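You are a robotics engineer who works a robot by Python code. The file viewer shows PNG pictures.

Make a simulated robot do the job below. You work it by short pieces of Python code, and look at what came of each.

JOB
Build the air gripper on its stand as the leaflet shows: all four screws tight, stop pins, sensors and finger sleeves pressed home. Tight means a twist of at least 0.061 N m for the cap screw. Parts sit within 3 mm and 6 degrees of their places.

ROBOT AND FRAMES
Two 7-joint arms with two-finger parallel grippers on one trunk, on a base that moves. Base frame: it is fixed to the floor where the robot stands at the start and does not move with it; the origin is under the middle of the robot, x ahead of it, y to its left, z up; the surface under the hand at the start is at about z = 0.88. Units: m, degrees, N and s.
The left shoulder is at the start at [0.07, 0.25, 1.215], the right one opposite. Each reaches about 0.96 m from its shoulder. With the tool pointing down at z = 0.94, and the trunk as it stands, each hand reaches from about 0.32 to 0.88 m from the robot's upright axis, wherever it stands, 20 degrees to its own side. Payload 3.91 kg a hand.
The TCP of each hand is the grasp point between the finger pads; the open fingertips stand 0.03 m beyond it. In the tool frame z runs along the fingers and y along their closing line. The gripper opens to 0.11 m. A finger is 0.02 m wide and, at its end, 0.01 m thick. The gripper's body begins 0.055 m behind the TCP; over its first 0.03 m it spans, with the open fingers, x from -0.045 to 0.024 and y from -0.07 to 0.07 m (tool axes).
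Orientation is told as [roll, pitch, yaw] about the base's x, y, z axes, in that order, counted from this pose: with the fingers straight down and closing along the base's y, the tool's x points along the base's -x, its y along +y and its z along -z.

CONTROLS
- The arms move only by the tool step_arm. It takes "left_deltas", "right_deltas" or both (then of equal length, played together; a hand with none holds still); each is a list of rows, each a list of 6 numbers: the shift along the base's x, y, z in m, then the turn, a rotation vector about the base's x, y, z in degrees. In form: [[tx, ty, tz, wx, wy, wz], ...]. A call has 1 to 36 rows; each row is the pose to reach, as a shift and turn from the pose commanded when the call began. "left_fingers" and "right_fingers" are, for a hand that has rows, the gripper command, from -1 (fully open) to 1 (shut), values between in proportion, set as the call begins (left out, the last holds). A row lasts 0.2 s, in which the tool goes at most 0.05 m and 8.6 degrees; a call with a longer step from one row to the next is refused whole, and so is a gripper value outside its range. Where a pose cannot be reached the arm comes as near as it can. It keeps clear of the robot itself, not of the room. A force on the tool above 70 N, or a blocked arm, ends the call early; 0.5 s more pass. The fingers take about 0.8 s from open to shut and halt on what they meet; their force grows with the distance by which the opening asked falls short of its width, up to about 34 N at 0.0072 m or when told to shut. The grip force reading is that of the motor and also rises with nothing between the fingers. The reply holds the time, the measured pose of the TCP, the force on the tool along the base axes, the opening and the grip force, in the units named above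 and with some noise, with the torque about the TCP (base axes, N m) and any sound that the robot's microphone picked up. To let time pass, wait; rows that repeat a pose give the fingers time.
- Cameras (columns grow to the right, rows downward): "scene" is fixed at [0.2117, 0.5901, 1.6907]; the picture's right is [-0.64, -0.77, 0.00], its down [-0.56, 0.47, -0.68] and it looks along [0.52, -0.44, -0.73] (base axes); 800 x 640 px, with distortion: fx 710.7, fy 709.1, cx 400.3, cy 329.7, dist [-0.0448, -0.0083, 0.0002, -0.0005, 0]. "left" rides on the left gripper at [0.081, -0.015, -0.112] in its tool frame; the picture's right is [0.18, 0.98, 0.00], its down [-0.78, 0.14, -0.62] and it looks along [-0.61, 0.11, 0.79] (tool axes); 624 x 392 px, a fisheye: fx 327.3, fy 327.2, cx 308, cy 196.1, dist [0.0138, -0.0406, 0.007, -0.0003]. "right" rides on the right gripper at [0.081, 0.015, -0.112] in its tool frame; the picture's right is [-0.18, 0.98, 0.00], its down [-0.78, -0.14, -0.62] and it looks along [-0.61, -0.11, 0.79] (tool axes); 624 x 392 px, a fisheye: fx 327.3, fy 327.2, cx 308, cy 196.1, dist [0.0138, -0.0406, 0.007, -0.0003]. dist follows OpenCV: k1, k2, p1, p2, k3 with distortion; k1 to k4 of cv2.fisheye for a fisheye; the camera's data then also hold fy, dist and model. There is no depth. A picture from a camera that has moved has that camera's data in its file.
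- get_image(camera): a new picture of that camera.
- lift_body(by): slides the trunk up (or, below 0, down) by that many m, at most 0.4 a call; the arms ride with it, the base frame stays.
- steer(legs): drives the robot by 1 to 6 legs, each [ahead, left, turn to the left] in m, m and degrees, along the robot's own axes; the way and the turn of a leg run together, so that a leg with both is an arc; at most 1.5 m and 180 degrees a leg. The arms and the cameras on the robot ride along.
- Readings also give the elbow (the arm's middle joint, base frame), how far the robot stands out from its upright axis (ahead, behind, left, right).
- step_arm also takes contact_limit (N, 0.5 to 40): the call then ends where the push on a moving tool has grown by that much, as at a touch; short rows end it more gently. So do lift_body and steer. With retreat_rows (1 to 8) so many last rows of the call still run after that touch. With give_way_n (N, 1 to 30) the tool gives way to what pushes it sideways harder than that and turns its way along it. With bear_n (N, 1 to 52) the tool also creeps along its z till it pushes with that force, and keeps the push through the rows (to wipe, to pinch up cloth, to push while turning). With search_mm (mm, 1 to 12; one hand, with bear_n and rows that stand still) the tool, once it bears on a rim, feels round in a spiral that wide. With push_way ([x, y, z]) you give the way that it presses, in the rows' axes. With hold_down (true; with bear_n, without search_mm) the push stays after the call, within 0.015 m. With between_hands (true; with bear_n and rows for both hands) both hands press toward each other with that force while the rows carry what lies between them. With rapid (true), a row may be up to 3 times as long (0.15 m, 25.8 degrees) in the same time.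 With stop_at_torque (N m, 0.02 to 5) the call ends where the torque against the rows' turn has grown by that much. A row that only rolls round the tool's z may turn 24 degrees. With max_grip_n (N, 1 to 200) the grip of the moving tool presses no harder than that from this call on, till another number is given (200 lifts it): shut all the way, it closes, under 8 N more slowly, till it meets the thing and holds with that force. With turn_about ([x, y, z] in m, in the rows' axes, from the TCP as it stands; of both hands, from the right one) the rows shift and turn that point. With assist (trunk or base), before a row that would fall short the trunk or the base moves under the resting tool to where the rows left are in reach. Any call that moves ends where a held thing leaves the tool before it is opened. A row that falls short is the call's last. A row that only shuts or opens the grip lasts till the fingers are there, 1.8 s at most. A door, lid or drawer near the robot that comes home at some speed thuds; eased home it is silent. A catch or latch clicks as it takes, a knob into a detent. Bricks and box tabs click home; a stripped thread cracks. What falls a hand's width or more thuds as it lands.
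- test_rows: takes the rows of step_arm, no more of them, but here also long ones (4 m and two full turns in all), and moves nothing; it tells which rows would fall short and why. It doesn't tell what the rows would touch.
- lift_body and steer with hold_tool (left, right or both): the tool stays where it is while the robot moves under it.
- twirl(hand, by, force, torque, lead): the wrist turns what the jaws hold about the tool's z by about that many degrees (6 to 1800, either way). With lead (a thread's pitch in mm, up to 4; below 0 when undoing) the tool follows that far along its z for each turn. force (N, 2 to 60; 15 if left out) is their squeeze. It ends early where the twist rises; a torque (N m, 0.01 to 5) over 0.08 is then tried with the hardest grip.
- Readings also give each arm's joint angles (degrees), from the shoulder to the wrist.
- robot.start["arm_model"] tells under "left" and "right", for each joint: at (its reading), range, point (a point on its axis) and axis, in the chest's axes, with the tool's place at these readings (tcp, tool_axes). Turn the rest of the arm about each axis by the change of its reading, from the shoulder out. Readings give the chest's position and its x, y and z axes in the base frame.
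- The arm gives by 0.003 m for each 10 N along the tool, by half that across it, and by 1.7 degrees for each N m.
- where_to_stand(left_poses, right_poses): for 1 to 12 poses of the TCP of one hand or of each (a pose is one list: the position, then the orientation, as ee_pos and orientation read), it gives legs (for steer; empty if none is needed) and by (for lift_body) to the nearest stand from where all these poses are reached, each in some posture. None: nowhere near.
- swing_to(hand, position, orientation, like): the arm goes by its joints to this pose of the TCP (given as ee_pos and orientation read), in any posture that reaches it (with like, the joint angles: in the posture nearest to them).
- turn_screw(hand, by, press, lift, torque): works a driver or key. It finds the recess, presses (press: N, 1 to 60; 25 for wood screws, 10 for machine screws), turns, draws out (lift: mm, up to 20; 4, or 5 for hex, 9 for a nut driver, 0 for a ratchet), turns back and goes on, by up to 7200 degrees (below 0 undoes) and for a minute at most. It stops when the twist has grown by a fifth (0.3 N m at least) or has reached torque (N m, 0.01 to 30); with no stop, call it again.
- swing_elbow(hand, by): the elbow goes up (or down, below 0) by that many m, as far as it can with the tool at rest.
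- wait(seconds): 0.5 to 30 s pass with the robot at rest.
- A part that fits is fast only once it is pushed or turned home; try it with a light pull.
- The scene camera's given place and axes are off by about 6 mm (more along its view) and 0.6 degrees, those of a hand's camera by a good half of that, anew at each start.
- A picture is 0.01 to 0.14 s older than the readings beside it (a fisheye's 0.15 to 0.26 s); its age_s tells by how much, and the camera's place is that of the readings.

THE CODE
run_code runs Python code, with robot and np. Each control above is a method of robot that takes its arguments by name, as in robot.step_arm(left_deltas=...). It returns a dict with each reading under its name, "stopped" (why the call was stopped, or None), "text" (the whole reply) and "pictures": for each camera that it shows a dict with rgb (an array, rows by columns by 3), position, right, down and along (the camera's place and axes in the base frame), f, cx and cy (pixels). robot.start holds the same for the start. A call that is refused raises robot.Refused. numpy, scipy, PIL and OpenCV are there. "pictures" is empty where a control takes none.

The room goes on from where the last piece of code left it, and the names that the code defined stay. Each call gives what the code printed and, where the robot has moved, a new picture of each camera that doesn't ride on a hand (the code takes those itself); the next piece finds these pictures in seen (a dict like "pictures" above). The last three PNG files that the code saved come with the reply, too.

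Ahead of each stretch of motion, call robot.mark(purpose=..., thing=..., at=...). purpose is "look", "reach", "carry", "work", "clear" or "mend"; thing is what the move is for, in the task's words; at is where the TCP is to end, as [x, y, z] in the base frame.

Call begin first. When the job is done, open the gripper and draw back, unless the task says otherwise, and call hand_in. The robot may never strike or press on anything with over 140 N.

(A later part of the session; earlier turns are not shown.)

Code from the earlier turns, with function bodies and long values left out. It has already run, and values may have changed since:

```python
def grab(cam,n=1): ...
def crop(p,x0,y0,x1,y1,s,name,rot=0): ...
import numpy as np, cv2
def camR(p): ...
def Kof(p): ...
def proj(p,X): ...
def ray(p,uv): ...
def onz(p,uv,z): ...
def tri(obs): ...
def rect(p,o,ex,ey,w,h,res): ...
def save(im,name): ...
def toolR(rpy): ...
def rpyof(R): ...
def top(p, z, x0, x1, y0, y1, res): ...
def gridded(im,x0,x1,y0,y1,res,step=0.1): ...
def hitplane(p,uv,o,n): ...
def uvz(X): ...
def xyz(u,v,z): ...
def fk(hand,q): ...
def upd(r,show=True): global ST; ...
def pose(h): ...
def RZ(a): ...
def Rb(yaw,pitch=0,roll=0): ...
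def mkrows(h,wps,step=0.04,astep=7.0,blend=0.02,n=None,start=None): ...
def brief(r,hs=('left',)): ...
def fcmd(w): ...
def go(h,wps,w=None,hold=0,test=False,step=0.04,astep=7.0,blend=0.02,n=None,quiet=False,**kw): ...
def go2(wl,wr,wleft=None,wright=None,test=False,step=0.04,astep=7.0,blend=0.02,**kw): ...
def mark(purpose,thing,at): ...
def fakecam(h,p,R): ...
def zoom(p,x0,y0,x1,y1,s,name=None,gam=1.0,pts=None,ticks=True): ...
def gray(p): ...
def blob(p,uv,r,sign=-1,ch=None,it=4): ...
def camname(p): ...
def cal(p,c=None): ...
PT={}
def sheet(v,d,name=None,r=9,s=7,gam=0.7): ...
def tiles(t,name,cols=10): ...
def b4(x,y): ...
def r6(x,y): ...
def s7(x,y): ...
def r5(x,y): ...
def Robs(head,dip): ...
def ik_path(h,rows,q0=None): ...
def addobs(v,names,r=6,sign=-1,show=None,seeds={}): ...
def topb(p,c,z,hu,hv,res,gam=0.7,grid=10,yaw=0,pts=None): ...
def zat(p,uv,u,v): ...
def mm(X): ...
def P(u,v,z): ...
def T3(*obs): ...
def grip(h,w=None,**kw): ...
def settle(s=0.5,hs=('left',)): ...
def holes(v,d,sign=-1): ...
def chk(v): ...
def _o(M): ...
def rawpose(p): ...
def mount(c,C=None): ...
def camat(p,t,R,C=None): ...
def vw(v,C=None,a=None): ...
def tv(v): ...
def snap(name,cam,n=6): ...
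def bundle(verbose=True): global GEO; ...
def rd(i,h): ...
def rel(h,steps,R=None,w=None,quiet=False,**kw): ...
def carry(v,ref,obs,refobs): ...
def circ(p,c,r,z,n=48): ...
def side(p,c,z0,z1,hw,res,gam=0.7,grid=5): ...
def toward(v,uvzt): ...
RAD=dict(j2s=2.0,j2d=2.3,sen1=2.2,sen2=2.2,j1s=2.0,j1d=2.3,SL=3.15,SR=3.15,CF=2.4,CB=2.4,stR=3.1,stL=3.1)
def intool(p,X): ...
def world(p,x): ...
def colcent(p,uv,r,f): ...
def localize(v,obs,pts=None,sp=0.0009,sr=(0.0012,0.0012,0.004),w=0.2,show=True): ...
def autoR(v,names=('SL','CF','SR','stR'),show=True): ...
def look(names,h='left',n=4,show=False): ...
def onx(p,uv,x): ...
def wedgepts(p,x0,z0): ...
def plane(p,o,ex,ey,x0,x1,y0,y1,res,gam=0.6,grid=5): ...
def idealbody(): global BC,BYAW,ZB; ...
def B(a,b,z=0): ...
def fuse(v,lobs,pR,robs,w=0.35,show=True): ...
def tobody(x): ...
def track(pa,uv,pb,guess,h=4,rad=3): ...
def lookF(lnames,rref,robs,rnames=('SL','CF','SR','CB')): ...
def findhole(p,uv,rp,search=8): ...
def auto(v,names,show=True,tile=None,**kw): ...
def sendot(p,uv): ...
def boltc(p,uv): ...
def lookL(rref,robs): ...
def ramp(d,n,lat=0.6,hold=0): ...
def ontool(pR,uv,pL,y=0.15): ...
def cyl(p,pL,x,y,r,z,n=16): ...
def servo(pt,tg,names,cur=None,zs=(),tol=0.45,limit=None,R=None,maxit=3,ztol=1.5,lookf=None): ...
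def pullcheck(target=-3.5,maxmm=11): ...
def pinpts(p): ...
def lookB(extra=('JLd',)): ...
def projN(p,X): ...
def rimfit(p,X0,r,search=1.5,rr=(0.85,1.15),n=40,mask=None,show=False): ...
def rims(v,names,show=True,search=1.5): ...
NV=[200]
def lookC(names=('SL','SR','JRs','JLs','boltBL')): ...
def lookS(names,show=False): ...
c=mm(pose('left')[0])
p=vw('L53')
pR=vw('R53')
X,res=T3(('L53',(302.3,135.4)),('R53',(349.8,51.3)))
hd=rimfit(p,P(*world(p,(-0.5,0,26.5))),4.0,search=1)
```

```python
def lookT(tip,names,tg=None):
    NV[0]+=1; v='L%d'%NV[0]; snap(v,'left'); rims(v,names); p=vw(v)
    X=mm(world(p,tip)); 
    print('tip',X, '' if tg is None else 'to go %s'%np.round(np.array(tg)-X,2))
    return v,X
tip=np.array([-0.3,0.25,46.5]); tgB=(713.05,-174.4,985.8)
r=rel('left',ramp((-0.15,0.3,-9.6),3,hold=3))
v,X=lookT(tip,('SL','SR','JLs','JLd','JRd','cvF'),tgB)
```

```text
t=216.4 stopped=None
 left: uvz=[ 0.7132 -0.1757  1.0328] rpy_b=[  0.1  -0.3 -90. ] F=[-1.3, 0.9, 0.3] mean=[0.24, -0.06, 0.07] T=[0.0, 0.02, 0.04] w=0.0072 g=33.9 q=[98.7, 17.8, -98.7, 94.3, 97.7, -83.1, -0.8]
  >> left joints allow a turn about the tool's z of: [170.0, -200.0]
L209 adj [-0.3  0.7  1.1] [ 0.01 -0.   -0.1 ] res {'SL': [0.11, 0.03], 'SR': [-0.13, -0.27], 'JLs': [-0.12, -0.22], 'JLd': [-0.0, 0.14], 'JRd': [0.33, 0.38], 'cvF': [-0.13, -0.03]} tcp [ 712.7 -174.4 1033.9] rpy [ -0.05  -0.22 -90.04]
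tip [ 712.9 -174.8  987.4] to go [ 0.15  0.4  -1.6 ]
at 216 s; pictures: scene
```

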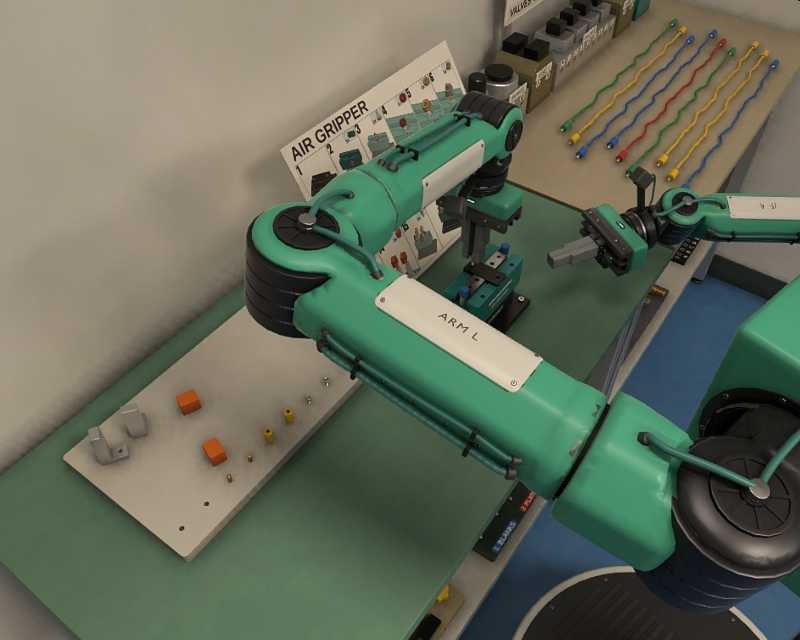

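```python
rows=[(0.1,0.25,-0.8)]+[(0.1,0.25,-0.8-1.1*i) for i in range(1,11)]
r=rel('left',rows,contact_limit=4.5)
v,X=lookT(tip,('SL','SR','JLs','JLd','JRd','cvF'),tgB)
snap('R54','right'); zoom(vw('R54'),300,15,400,95,11,'b.png',gam=0.6)
```

```text
t=218.9 stopped=None
 left: uvz=[ 0.7127 -0.1746  1.0223] rpy_b=[  0.1  -0.3 -90.1] F=[-0.5, -0.2, -0.9] mean=None T=[0.0, -0.01, 0.0] w=0.0072 g=33.9 q=[98.3, 17.8, -99.9, 94.6, 97.2, -81.7, -0.6]
  >> left joints allow a turn about the tool's z of: [170.0, -200.0]
L210 adj [-0.3 -0.1  0.5] [ 0.01  0.01 -0.06] res {'SL': [-0.02, 0.22], 'SR': [-0.49, -0.13], 'JLs': [-0.23, 0.02], 'JLd': [0.7, -0.08], 'JRd': [1.69, 0.11], 'cvF': [-0.3, -0.12]} tcp [ 712.4 -173.6 1023. ] rpy [ -0.    -0.18 -90.06]
tip [ 712.6 -174.1  976.5] to go [ 0.45 -0.3   9.3 ]
at 219 s; pictures: scene, b.png
```

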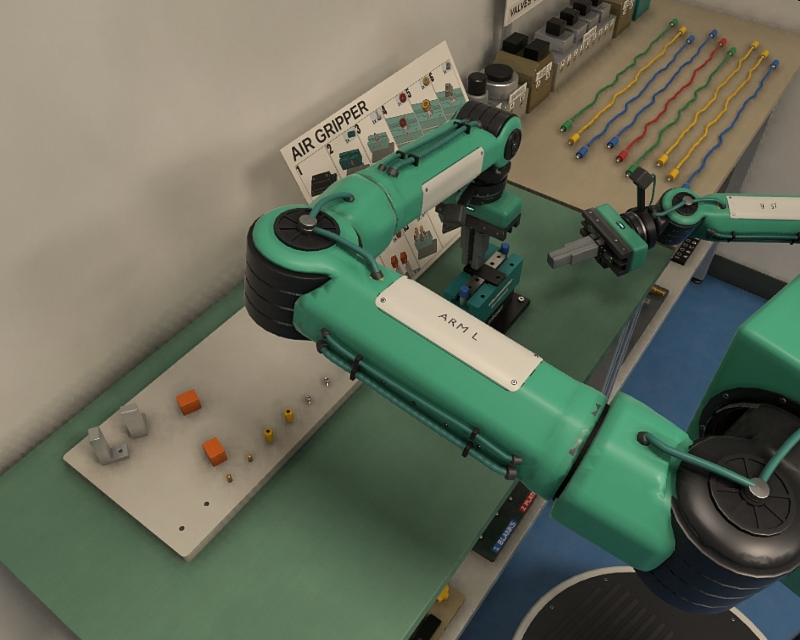

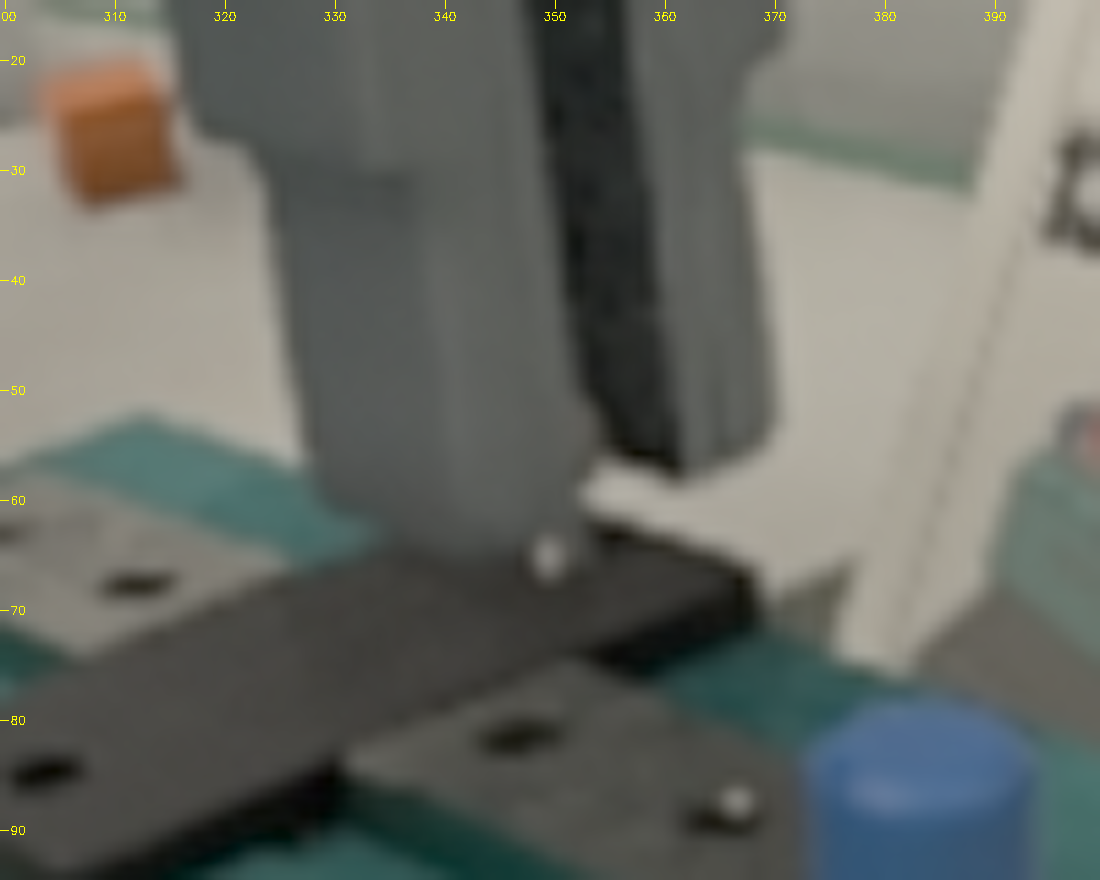

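```python
rows=[(0.15,0,-0.8*i) for i in range(1,8)]
r=rel('left',rows,contact_limit=4.5)
v,X=lookT(tip,('SL','SR','JLs','JLd','cvF'),tgB)
snap('R54','right'); zoom(vw('R54'),300,15,400,95,11,'b.png',gam=0.6)
```

```text
t=220.7 stopped=stopped in row 6 (left hand): the force on the tool changed by as much as was asked; the commanded pose now lies on the row's line, as far along as the tool got
 left: uvz=[ 0.7139 -0.1743  1.0187] rpy_b=[  0.   -0.2 -90.1] F=[-0.6, 1.7, -0.1] mean=None T=[0.02, 0.08, 0.01] w=0.0072 g=33.8 q=[98.1, 17.6, -100.0, 94.3, 97.1, -81.7, -0.8]
  >> left joints allow a turn about the tool's z of: [170.0, -200.0]
  >> stopped in row 6 (left hand): the force on the tool changed by as much as was asked; the commanded pose now lies on the row's line, as far along as the tool got
L211 adj [-0.6  0.2  0.4] [-0.01  0.   -0.16] res {'SL': [0.12, 0.06], 'SR': [-0.05, -0.03], 'JLs': [0.01, -0.19], 'JLd': [-0.06, 0.07], 'cvF': [-0.04, 0.08]} tcp [ 712.9 -173.8 1019.7] rpy [ -0.09  -0.16 -90.1 ]
tip [ 713.  -174.3  973.2] to go [ 0.05 -0.1  12.6 ]
at 221 s; pictures: scene, b.png
```

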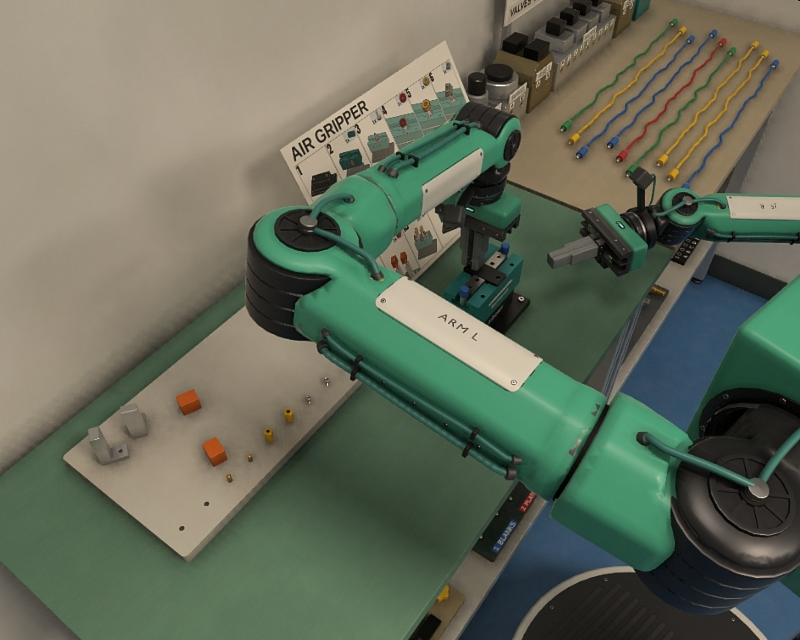

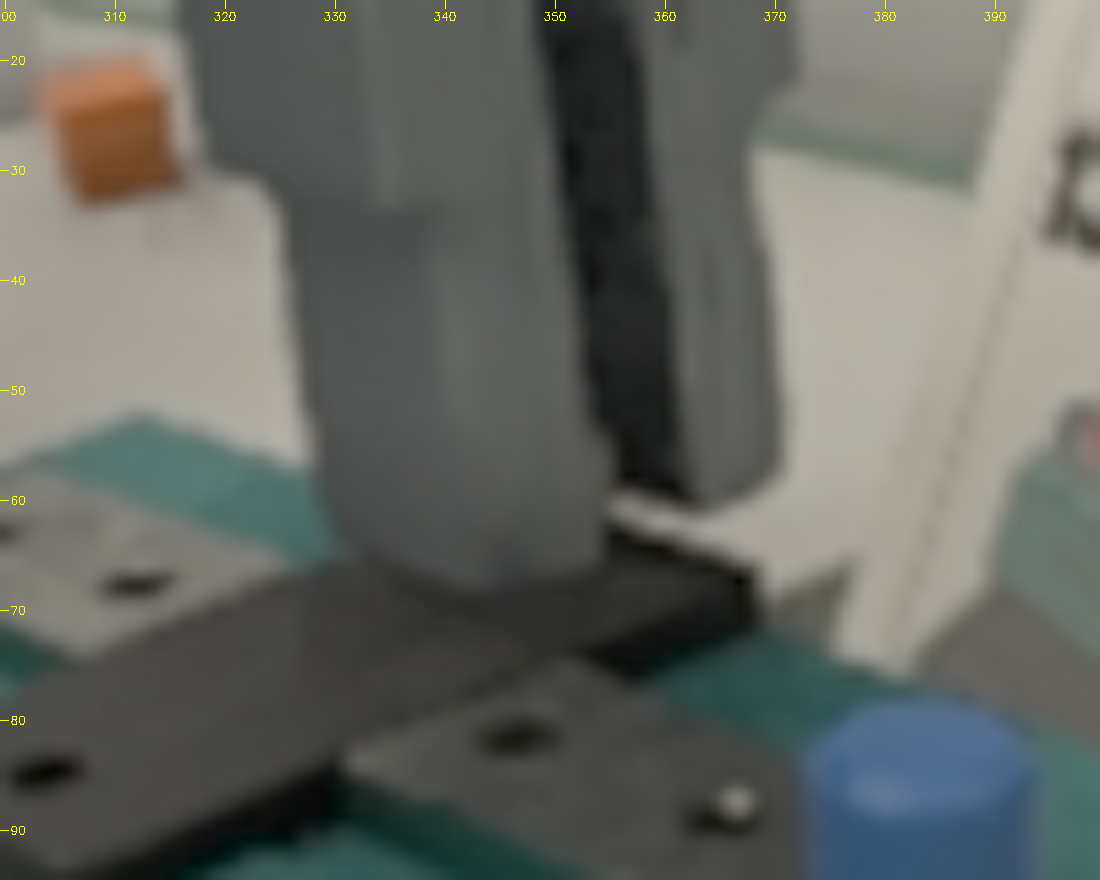

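```python
mark('clear','cap screw',P(713,-174.4,1045))
r=rel('left',[(0,0,0),(0,0,0.3),(0,0,3),(0,0,18)],w=0.02,quiet=True)
mark('reach','cap screw',P(795.15,32.9,931.5))
r=go('left',[(P(715,-168,1048),None),(P(782,10,1030),Rb(-90)),(P(795.15,32.9,985),Rb(-90)),(P(795.15,32.9,944),Rb(-90))],hold=3)
PT['sc2']=P(795.2,72.9,904.6)
v,t=lookS(('sc3','sc2'),show=True)
snap('R55','right'); zoom(vw('R55'),290,35,390,105,11,'b.png',gam=0.6)
```

```text
t=226.2 stopped=None
 left: uvz=[0.7934 0.0321 0.9432] rpy_b=[ -0.1  -0.2 -90.1] F=[0.0, -0.3, 0.6] mean=[-0.12, -0.09, 0.02] T=[0.0, 0.0, -0.01] w=0.0201 g=0.1 q=[92.7, 43.0, -104.6, 99.0, 89.9, -76.9, -20.5]
  >> left joints allow a turn about the tool's z of: [150.0, -190.0]
L212 adj [1.2 0.6 0.6] [-0.  -0.  -0.1] res {'sc3': [-0.04, 0.06], 'sc2': [0.06, -0.06]} tcp [794.2  33.  943.8] rpy [ -0.06  -0.07 -90.14]
in tool [-0.09  0.99 39.21]
at 226 s; pictures: scene, a.png, b.png
```

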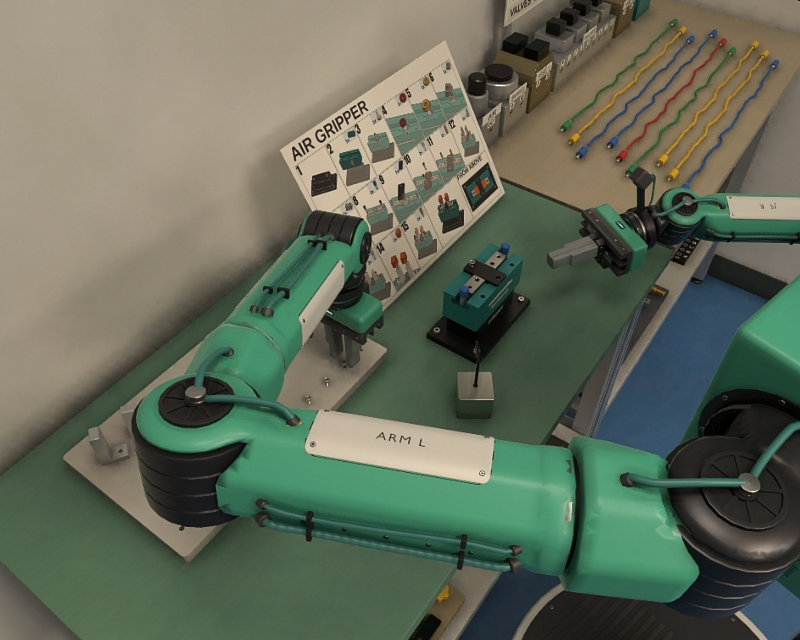

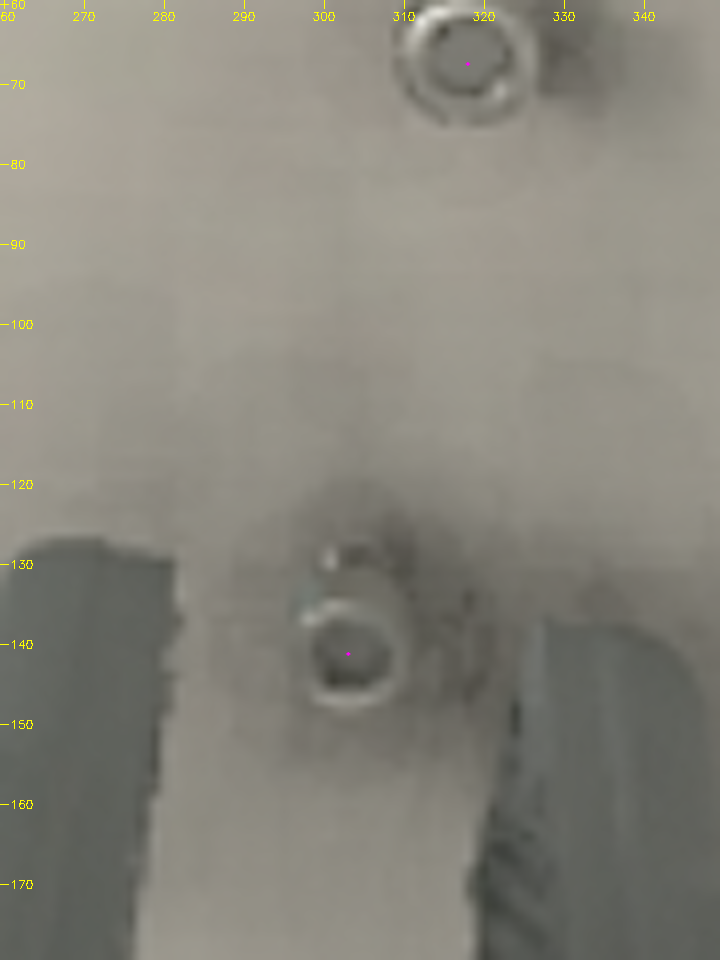

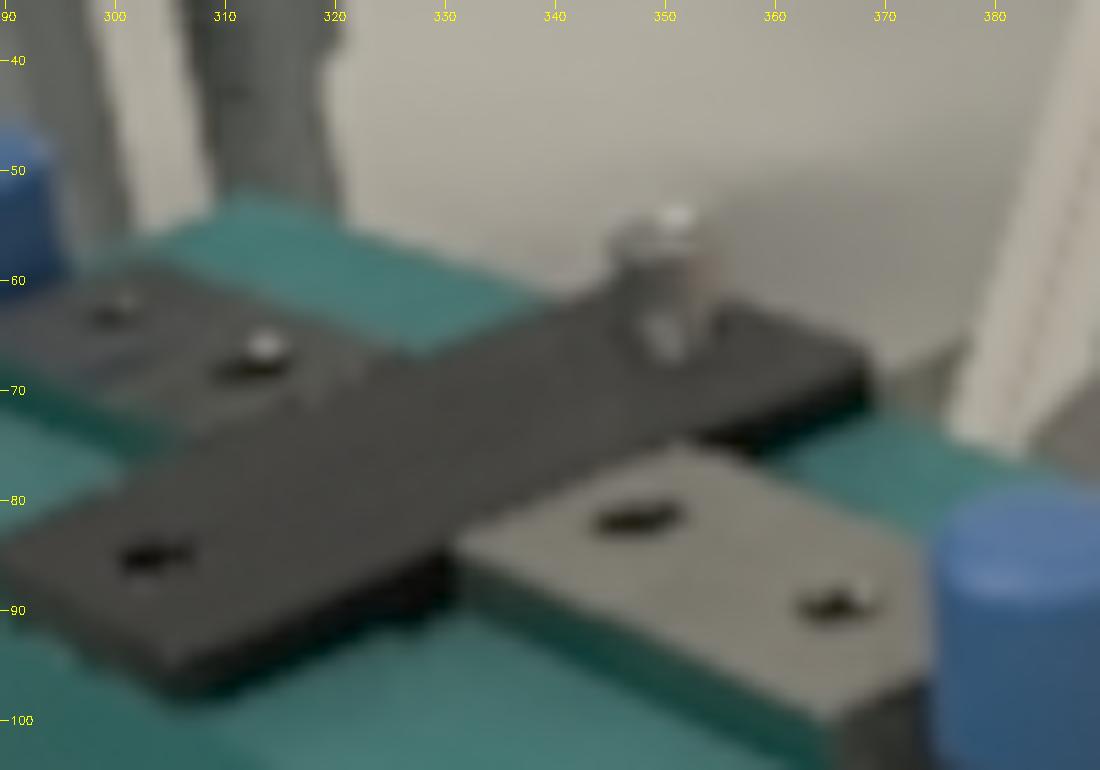

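```python
r=rel('left',ramp((0.8,0,-12.3),2,hold=3))
v,t=lookS(('sc3','sc2'))
```

```text
t=227.3 stopped=None
 left: uvz=[0.7965 0.0331 0.9321] rpy_b=[ -0.1  -0.2 -90.1] F=[0.1, -0.2, 0.3] mean=[0.11, 0.02, 0.29] T=[0.0, 0.03, 0.02] w=0.0201 g=0.1 q=[91.6, 42.8, -104.8, 98.5, 89.1, -76.1, -20.6]
  >> left joints allow a turn about the tool's z of: [150.0, -190.0]
L213 adj [-0.7 -2.  -0.2] [ 0.   0.  -0.1] res {'sc3': [-0.06, -0.06], 'sc2': [0.03, 0.08]} tcp [795.5  31.7 931.2] rpy [ -0.14   0.04 -90.11]
in tool [ 1.14 -0.28 26.65]
at 227 s; pictures: scene
```

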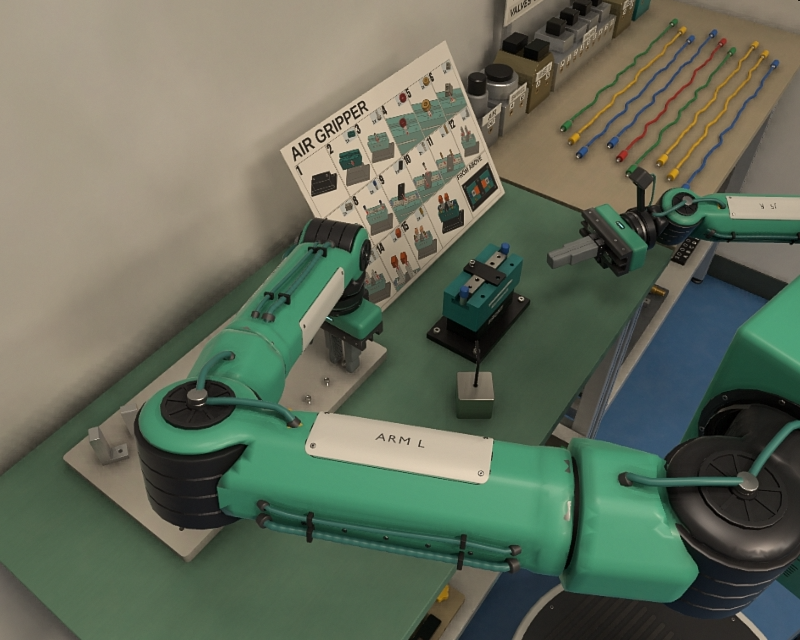

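```python
r=rel('left',[(0,0.8,0.3)]*3,quiet=True)
v,t=lookS(('sc3','sc2'))
r=grip('left')
mark('carry','cap screw',P(668.2,-174.2,1020))
c=mm(pose('left')[0])
r=go('left',[(P(c[0],c[1],950),None),(P(c[0],c[1],985),None),(P(750,-50,1062),Rb(-90)),(P(672,-167,1062),Rb(-90)),(P(668.2,-174.2,1055),Rb(-90)),(P(668.2,-174.2,1039),Rb(-90))],hold=3,blend=0.012)
snap('L56','left'); snap('R56','right')
zoom(vw('L56'),240,30,440,220,6,'a.png',gam=0.6)
zoom(vw('R56'),260,25,360,115,11,'b.png',gam=0.6)
```

```text
L214 adj [-0.9 -1.3  0.4] [-0.    0.   -0.08] res {'sc3': [-0.06, 0.0], 'sc2': [0.04, 0.02]} tcp [795.5  32.4 931.9] rpy [ -0.13   0.03 -90.08]
in tool [ 0.5  -0.27 27.35]
t=228.6 stopped=None
 left: uvz=[0.797  0.0334 0.9323] rpy_b=[ -0.1  -0.2 -90.1] F=[-0.2, -0.2, -0.1] mean=[0.03, -0.36, 0.26] T=[-0.01, 0.01, 0.01] w=0.0073 g=33.9 q=[91.6, 42.8, -104.8, 98.4, 89.1, -76.1, -20.7]
  >> left joints allow a turn about the tool's z of: [150.0, -190.0]
t=232.3 stopped=None
 left: uvz=[ 0.6674 -0.1722  1.0387] rpy_b=[ -0.1  -0.1 -90.1] F=[0.9, 0.6, 0.8] mean=[0.16, -0.04, -0.3] T=[-0.01, -0.01, 0.0] w=0.0073 g=34.0 q=[99.9, 17.8, -98.8, 101.4, 98.1, -82.5, 6.0]
  >> left joints allow a turn about the tool's z of: [170.0, -170.0]
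at 232 s; pictures: scene, a.png, b.png
```

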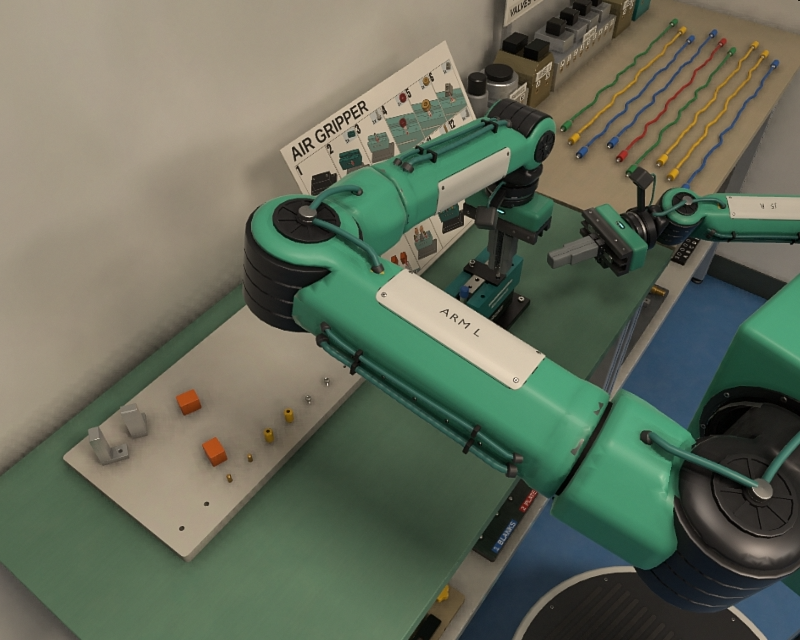

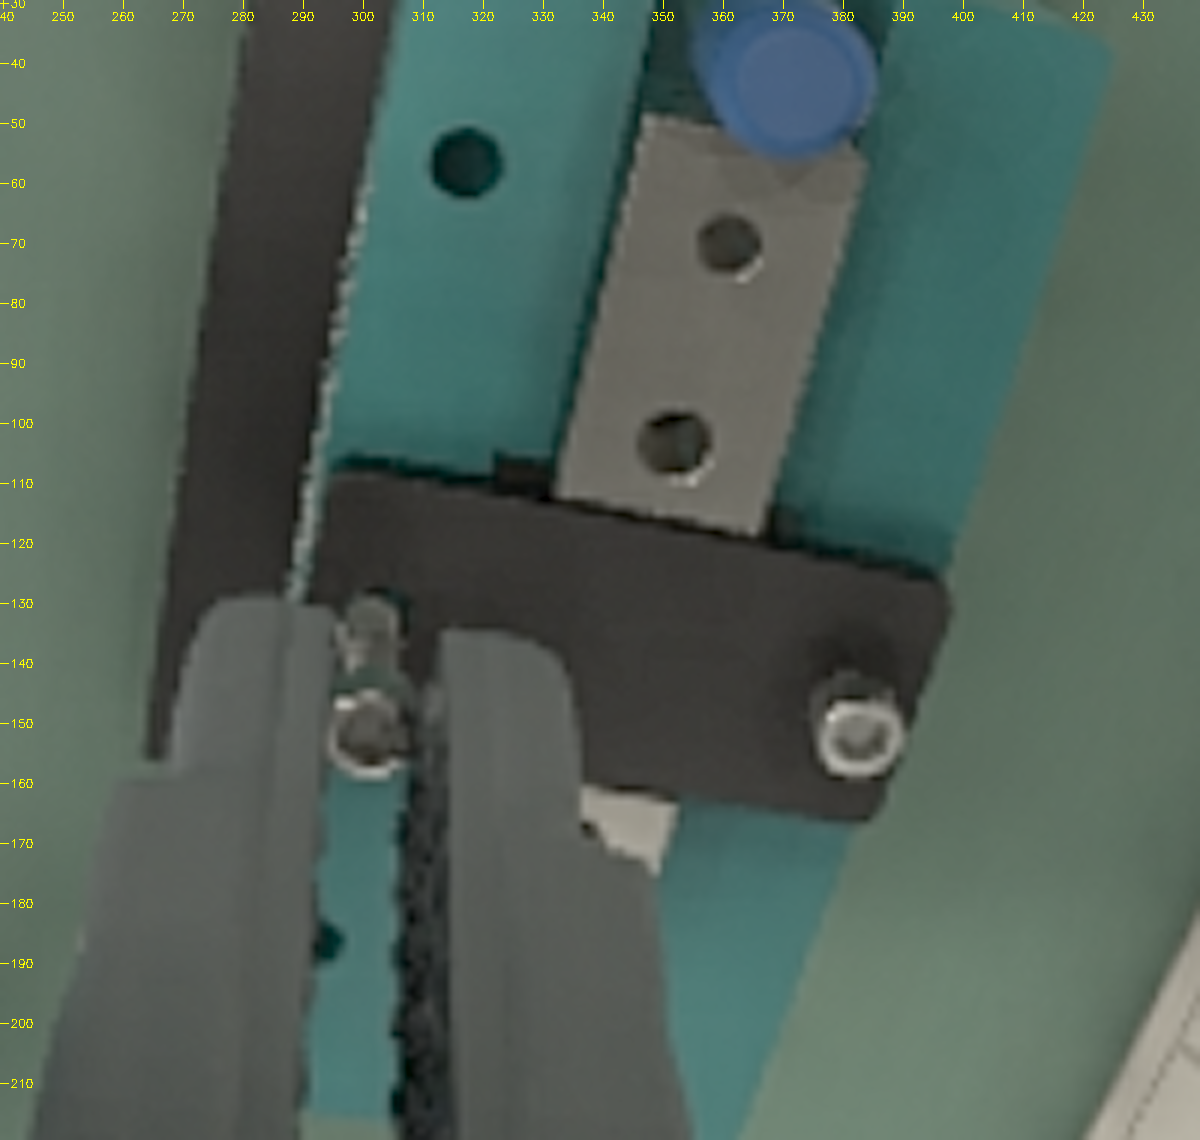

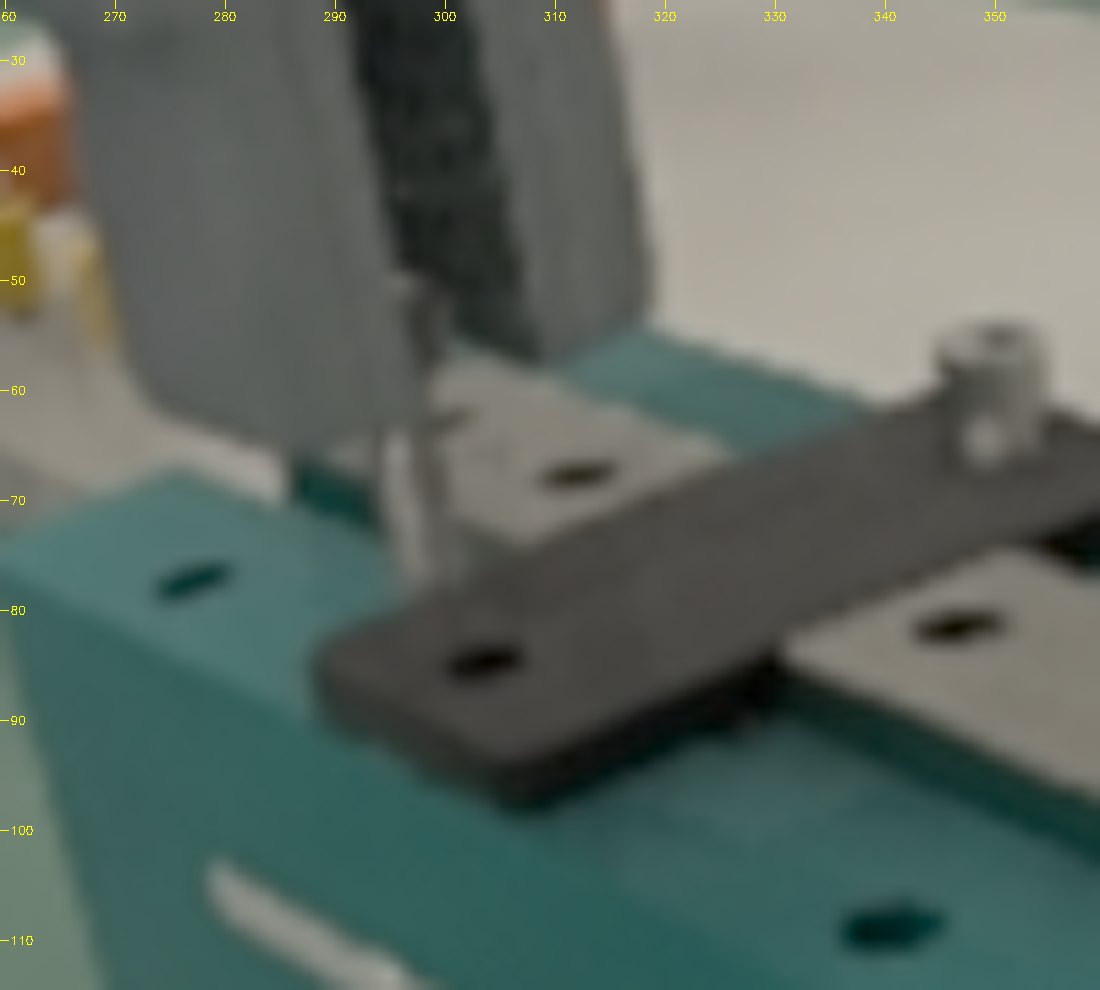

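```python
o=rims('L56',('SL','JLs','JLd'))
p=vw('L56'); autoR('R56',('SL','SR')); pR=vw('R56')
uvh=rimfit(p,onz(p,(382.5,152.5),0.9935),4.1,search=0.6); print(uvh)
print(T3(('L56',uvh[0]),('R56',(349.7,55.9))))
X,res=T3(('L56',(301.6,132.6)),('R56',(298.8,77.0))); print(X,res,intool(p,P(*X)))
print(ontool(pR,(298.8,77.0),p),ontool(pR,(296.9,66),p))
uv=blob(pR,(303.6,84.7),3); print(uv,mm(onz(pR,uv,0.9855)))
print(proj(p,world(p,(0.5,0.15,27.3))),rimfit(p,world(p,(0.5,0.15,27.3)),4,search=0.8))
```

```text
L56 adj [ 0.2 -0.5 -0.1] [-0.01 -0.    0.03] res {'SL': [0.08, 0.1], 'JLs': [-0.03, -0.15], 'JLd': [-0.04, 0.06]} tcp [ 667.4 -172.7 1037.9] rpy [ -0.07  -0.06 -89.92]
R56 adj [-0.5 -0.7 -0.5] [0.01 0.   0.01] res {'SL': [-0.06, -0.08], 'SR': [0.05, 0.09]} tcp [ 606.1 -275.2  991.2] rpy [   0.45   84.06 -122.37]
(array([382.8802, 152.5059]), array([ 713.1126, -173.859 ,  993.5   ]), np.float64(4.0826153621449555))
(array([ 713.2, -174. ,  993.2]), [[-0.1, -0.1], [0.1, -0.1]])
[ 667.2 -171.5  991.7] [[-0.1, -0.1], [0.1, -0.0]] [ 1.23 -0.15 46.17]
[ 1.8589  0.15   46.5188] [ 1.1641  0.15   37.545 ]
[303.495   84.7907] [ 668.3 -173.9  985.5]
[301.1145 151.8458] (array([301.8896, 151.9939]), array([ 667.8822, -172.2139, 1010.6   ]), np.float64(4.067069556349901))
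at 232 s; pictures: none, as the robot has not moved
```

```python
tip=np.array([1.25,-0.05,46.3]); tgF=(668.15,-174.05,985.6)
PT['hB']=P(713.15,-173.9,993.3); RAD['hB']=4.1
r=rel('left',ramp((0.6,-1.9,-4.0),2,hold=3))
v,X=lookT(tip,('SL','JLs','JLd','hB'),tgF)
```

```text
t=233.4 stopped=None
 left: uvz=[ 0.6668 -0.1757  1.0338] rpy_b=[ -0.1  -0.1 -90.1] F=[1.0, -0.4, -0.5] mean=[-0.22, 0.07, 0.03] T=[-0.02, 0.02, -0.01] w=0.0073 g=34.2 q=[99.5, 17.5, -99.0, 101.1, 97.7, -82.2, 6.1]
  >> left joints allow a turn about the tool's z of: [170.0, -170.0]
L215 adj [ 0.8  0.3 -0.5] [-0.   -0.    0.08] res {'SL': [0.0, 0.1], 'JLs': [-0.05, -0.06], 'JLd': [0.1, -0.03], 'hB': [-0.03, -0.01]} tcp [ 667.5 -174.6 1033.6] rpy [ -0.04   0.04 -89.96]
tip [ 667.4 -173.3  987.3] to go [ 0.75 -0.75 -1.7 ]
at 233 s; pictures: scene
```

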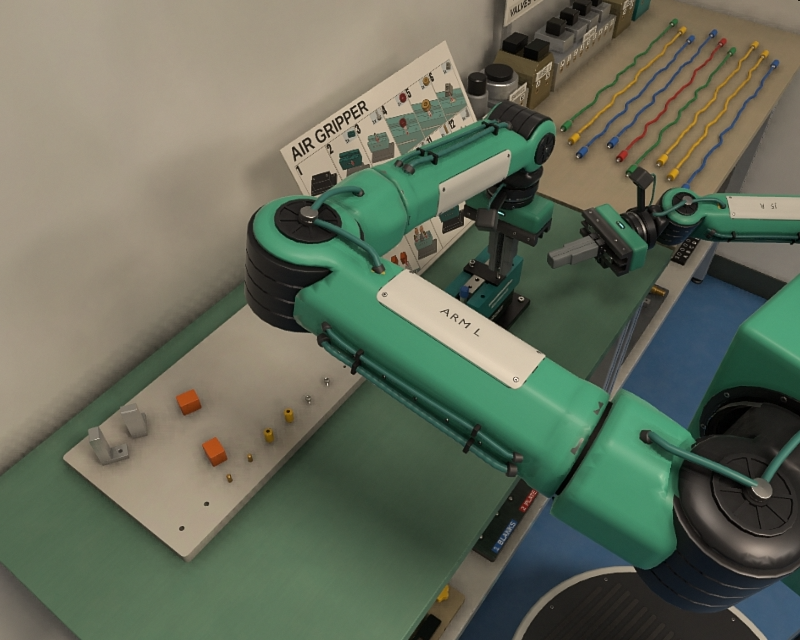

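```python
r=rel('left',[(0.6,-0.6,-0.5)]*4,quiet=True)
v,X=lookT(tip,('SL','JLs','JLd','hB'),tgF)
e=np.array(tgF)-X
if np.hypot(e[0],e[1])<0.55:
    rows=[(e[0]*0.6,e[1]*0.6,-0.8)]+[(e[0]*0.6,e[1]*0.6+min(0.6,max(0,(i-3)*0.1)),-0.8-1.2*i) for i in range(1,14)]
    r=rel('left',rows,contact_limit=4.5)
    v,X=lookT(tip,('SL','JLs','JLd','hB'),tgF)
    snap('R57','right'); zoom(vw('R57'),260,25,360,115,11,'b.png',gam=0.6)
```

```text
L216 adj [-0.4 -0.3 -0.7] [-0.    0.01  0.03] res {'SL': [0.02, 0.18], 'JLs': [0.02, -0.18], 'JLd': [0.03, 0.0], 'hB': [-0.09, -0.0]} tcp [ 667.7 -174.9 1032.8] rpy [ -0.07  -0.04 -89.96]
tip [ 667.6 -173.7  986.5] to go [ 0.55 -0.35 -0.9 ]
at 234 s; pictures: scene
```

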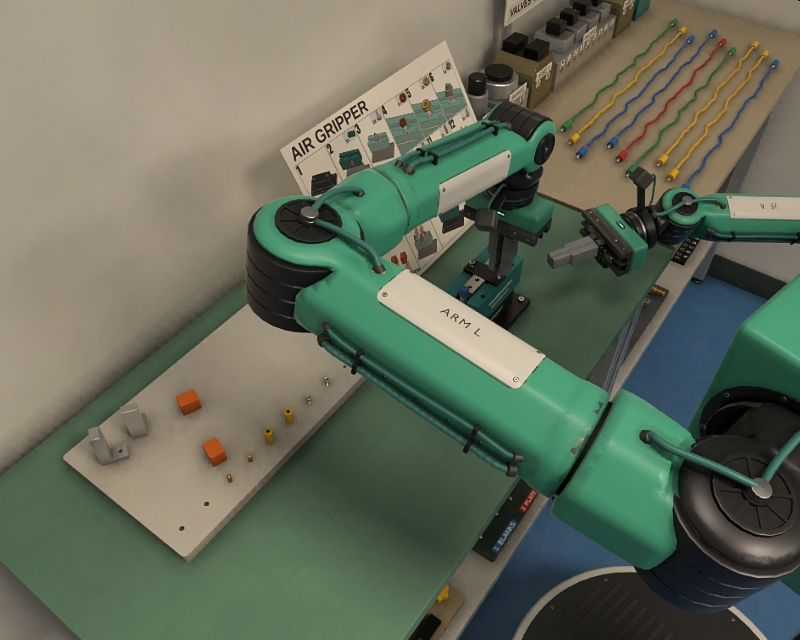

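```python
e=np.array(tgF)-X
rows=[(0.5,-0.3,-0.1),(0.5,-0.3,-0.8)]+[(0.5,-0.3+min(0.6,max(0,(i-4)*0.1)),-0.8-1.2*i) for i in range(1,14)]
r=rel('left',rows,contact_limit=4.5)
v,X=lookT(tip,('SL','JLs','JLd','hB'),tgF)
snap('R57','right'); zoom(vw('R57'),260,25,360,115,11,'b.png',gam=0.6)
```

```text
t=238.0 stopped=stopped in row 15 (left hand): the force on the tool changed by as much as was asked; the commanded pose now lies on the row's line, as far along as the tool got
 left: uvz=[ 0.6682 -0.1759  1.0196] rpy_b=[ -0.1   0.1 -90.1] F=[-1.7, -0.2, -0.7] mean=None T=[0.1, 0.01, -0.01] w=0.0073 g=34.5 q=[98.2, 17.3, -99.6, 100.9, 96.4, -81.6, 6.1]
  >> left joints allow a turn about the tool's z of: [170.0, -170.0]
  >> stopped in row 15 (left hand): the force on the tool changed by as much as was asked; the commanded pose now lies on the row's line, as far along as the tool got
L217 adj [0.7 0.7 0.1] [-0.    0.    0.21] res {'SL': [-0.04, 0.12], 'JLs': [-0.03, -0.25], 'JLd': [0.14, 0.13], 'hB': [-0.04, -0.03]} tcp [ 668.3 -175.2 1019.7] rpy [ -0.04   0.02 -89.67]
tip [ 668.2 -174.   973.4] to go [-0.05 -0.05 12.2 ]
at 238 s; pictures: scene, b.png
```

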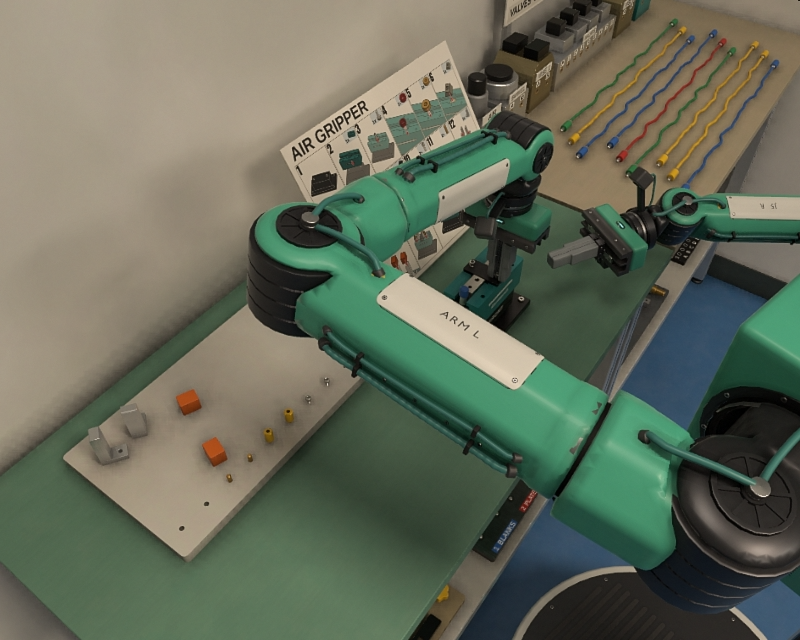

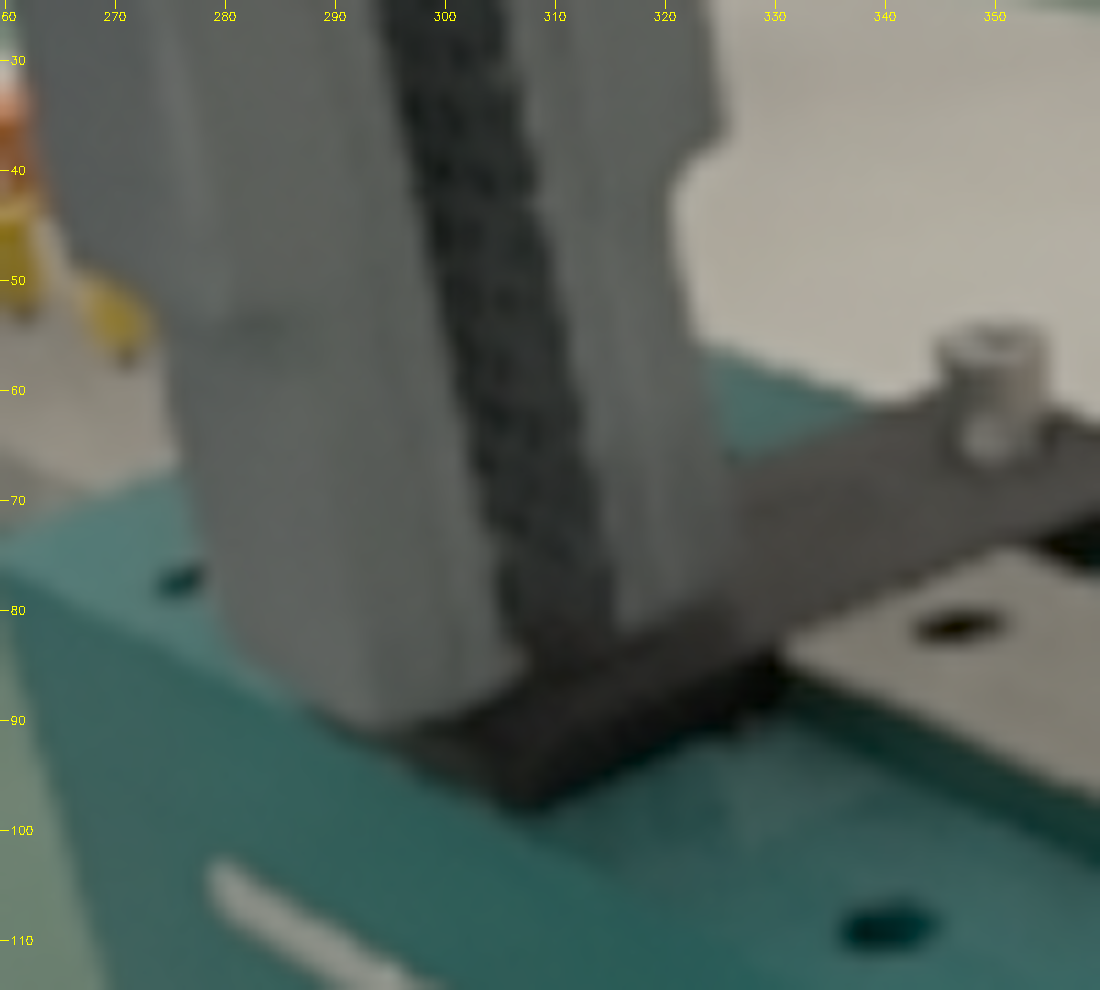

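```python
mark('work','cap screw',P(668.1,-174.1,1017.5))
r=rel('left',[(-0.1,0.8,0.5)]*3,w=0.016)
v,X=lookT(np.array([0,0.15,31.3]),('SL','JLs','JLd','hB'),tgF)
p=vw(v); h=rimfit(p,P(668.05,-174.1,993.3),4.1,search=1.2); print(h)
```

```text
t=238.9 stopped=None
 left: uvz=[ 0.6697 -0.1743  1.0204] rpy_b=[  0.2  -0.3 -90. ] F=[-0.1, -0.2, -0.8] mean=[0.65, 0.09, -0.32] T=[0.0, 0.01, 0.04] w=0.016 g=0.0 q=[98.3, 17.6, -99.5, 101.3, 96.0, -81.3, 6.3]
  >> left joints allow a turn about the tool's z of: [170.0, -170.0]
L218 adj [-0.3  0.1 -0.1] [-0.01  0.    0.27] res {'SL': [-0.01, 0.13], 'JLs': [-0.09, -0.26], 'JLd': [0.12, 0.1], 'hB': [-0.02, -0.0]} tcp [ 668.3 -174.1 1020. ] rpy [  0.19  -0.27 -89.75]
tip [ 668.6 -174.2  988.7] to go [-0.45  0.15 -3.1 ]
(array([299.7552, 153.107 ]), array([ 668.0284, -174.1828,  993.3   ]), np.float64(4.116999498879695))
at 239 s; pictures: scene
```

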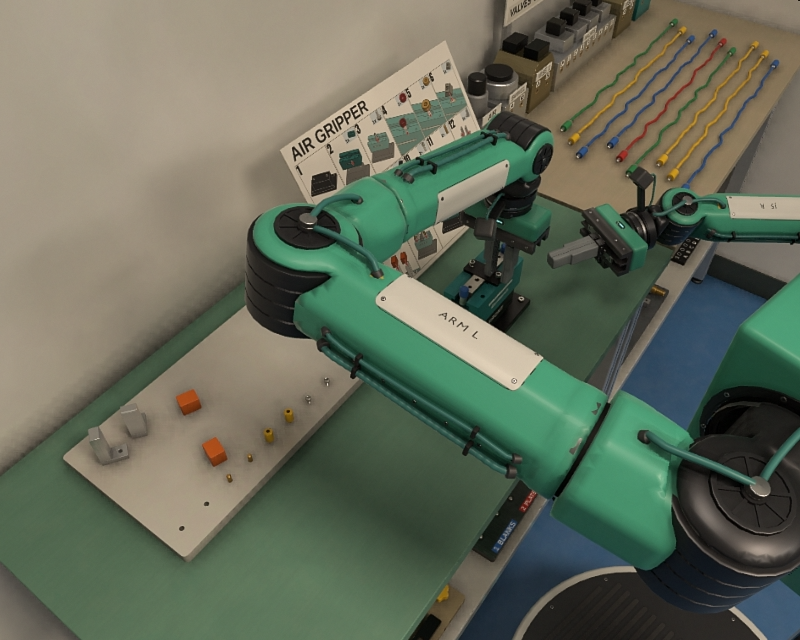

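```python
r=robot.twirl(hand='left',by=360,force=15,torque=0.1,lead=0.8)
upd(r); print(r['text'][:1500])
snap('L58','left'); snap('R58','right')
zoom(vw('L58'),200,30,440,220,5,'a.png',gam=0.6)
zoom(vw('R58'),260,25,360,115,11,'b.png',gam=0.6)
```

```text
time: 263.6
left_ee_pos: [0.6914, -0.0094, 1.02]
left_orientation: [-0.3, -0.4, -76.1]
left_ft_force: [-0.9, 0.4, -0.2]
left_mean force: [0.5, -0.16, -0.07]
left_torque: [-0.01, 0.0, 0.01]
left_width: 0.0149
left_grip_force: 0.0
left_joint angles: [80.2, 17.5, -78.4, 101.3, 82.5, -99.6, 6.1]
left_elbow: [0.6147, 0.3528, 1.1494]
right_ee_pos: [0.654, -0.1228, 0.9916]
right_orientation: [0.6, 84.1, -108.2]
right_ft_force: [-0.4, 0.4, 0.2]
right_mean force: [-0.19, 0.01, -0.04]
right_torque: [0.02, -0.03, -0.01]
right_width: 0.0
right_grip_force: 26.4
right_joint angles: [25.6, 57.4, -47.0, 122.0, -55.8, 21.1, -68.6]
right_elbow: [0.3452, -0.5788, 1.0121]
trunk travel left (down, up): [-0.647, 0.293]
robot x, y, heading: [0.1658, -0.0004, -0.1]
stands out: [0.586, 0.29, 0.417, 0.665]
chest position: [0.1675, -0.0014, 1.211]
chest axes: [[1.0, 0.0002, -0.0035], [-0.0002, 1.0, 0.0011], [0.0035, -0.0011, 1.0]]
fingers rolled: 360.0
strokes: 4
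time: 263.6
left_ee_pos: [0.6914, -0.0094, 1.02]
left_orientation: [-0.3, -0.4, -76.1]
left_ft_force: [-0.9, 0.4, -0.2]
left_mean force: [0.5, -0.16, -0.07]
left_torque: [-0.01, 0.0, 0.01]
left_width: 0.0149
left_grip_force: 0.0
left_joint angles: [80.2, 17.5, -78.4, 101.3, 82.5, -99.6, 6.1]
left_elbow: [0.6147, 0.3528, 1.1494]
right_ee_pos: [0.654, -0.1228, 0.9916]
right_orientation: [0.6, 84.1, -108.2]
right_ft_force: [-0.4, 0.4, 0.2]
right_mean force: [-0.19, 0.01, -0.04]
right_torque: [0.02, -0.03, -0.01]
right_width: 0.0
right_grip_force: 26.4
right_joint angles: [25.6, 57.4, -47.0, 122.0, -55.8, 21.1, -68.6]
right_elbow: [0.3452, -0.5788, 1.0121]
trunk travel left (down, up): [-0.647, 0.293]
robot x, y, heading: [0.1658, -0.0004, -0.1]
stands out: [0.586, 0.29, 0.417, 0.665]
chest position: [0.1675, -0.0014, 1.211]
chest axes: [[1.0, 0.0002, -0.0035], [-0.0002, 1.0, 0.0011], [0.0035, -0.0011, 1.0]]
fingers rolled: 360.0
strokes: 4
at 264 s; pictures: scene, a.png, b.png
```

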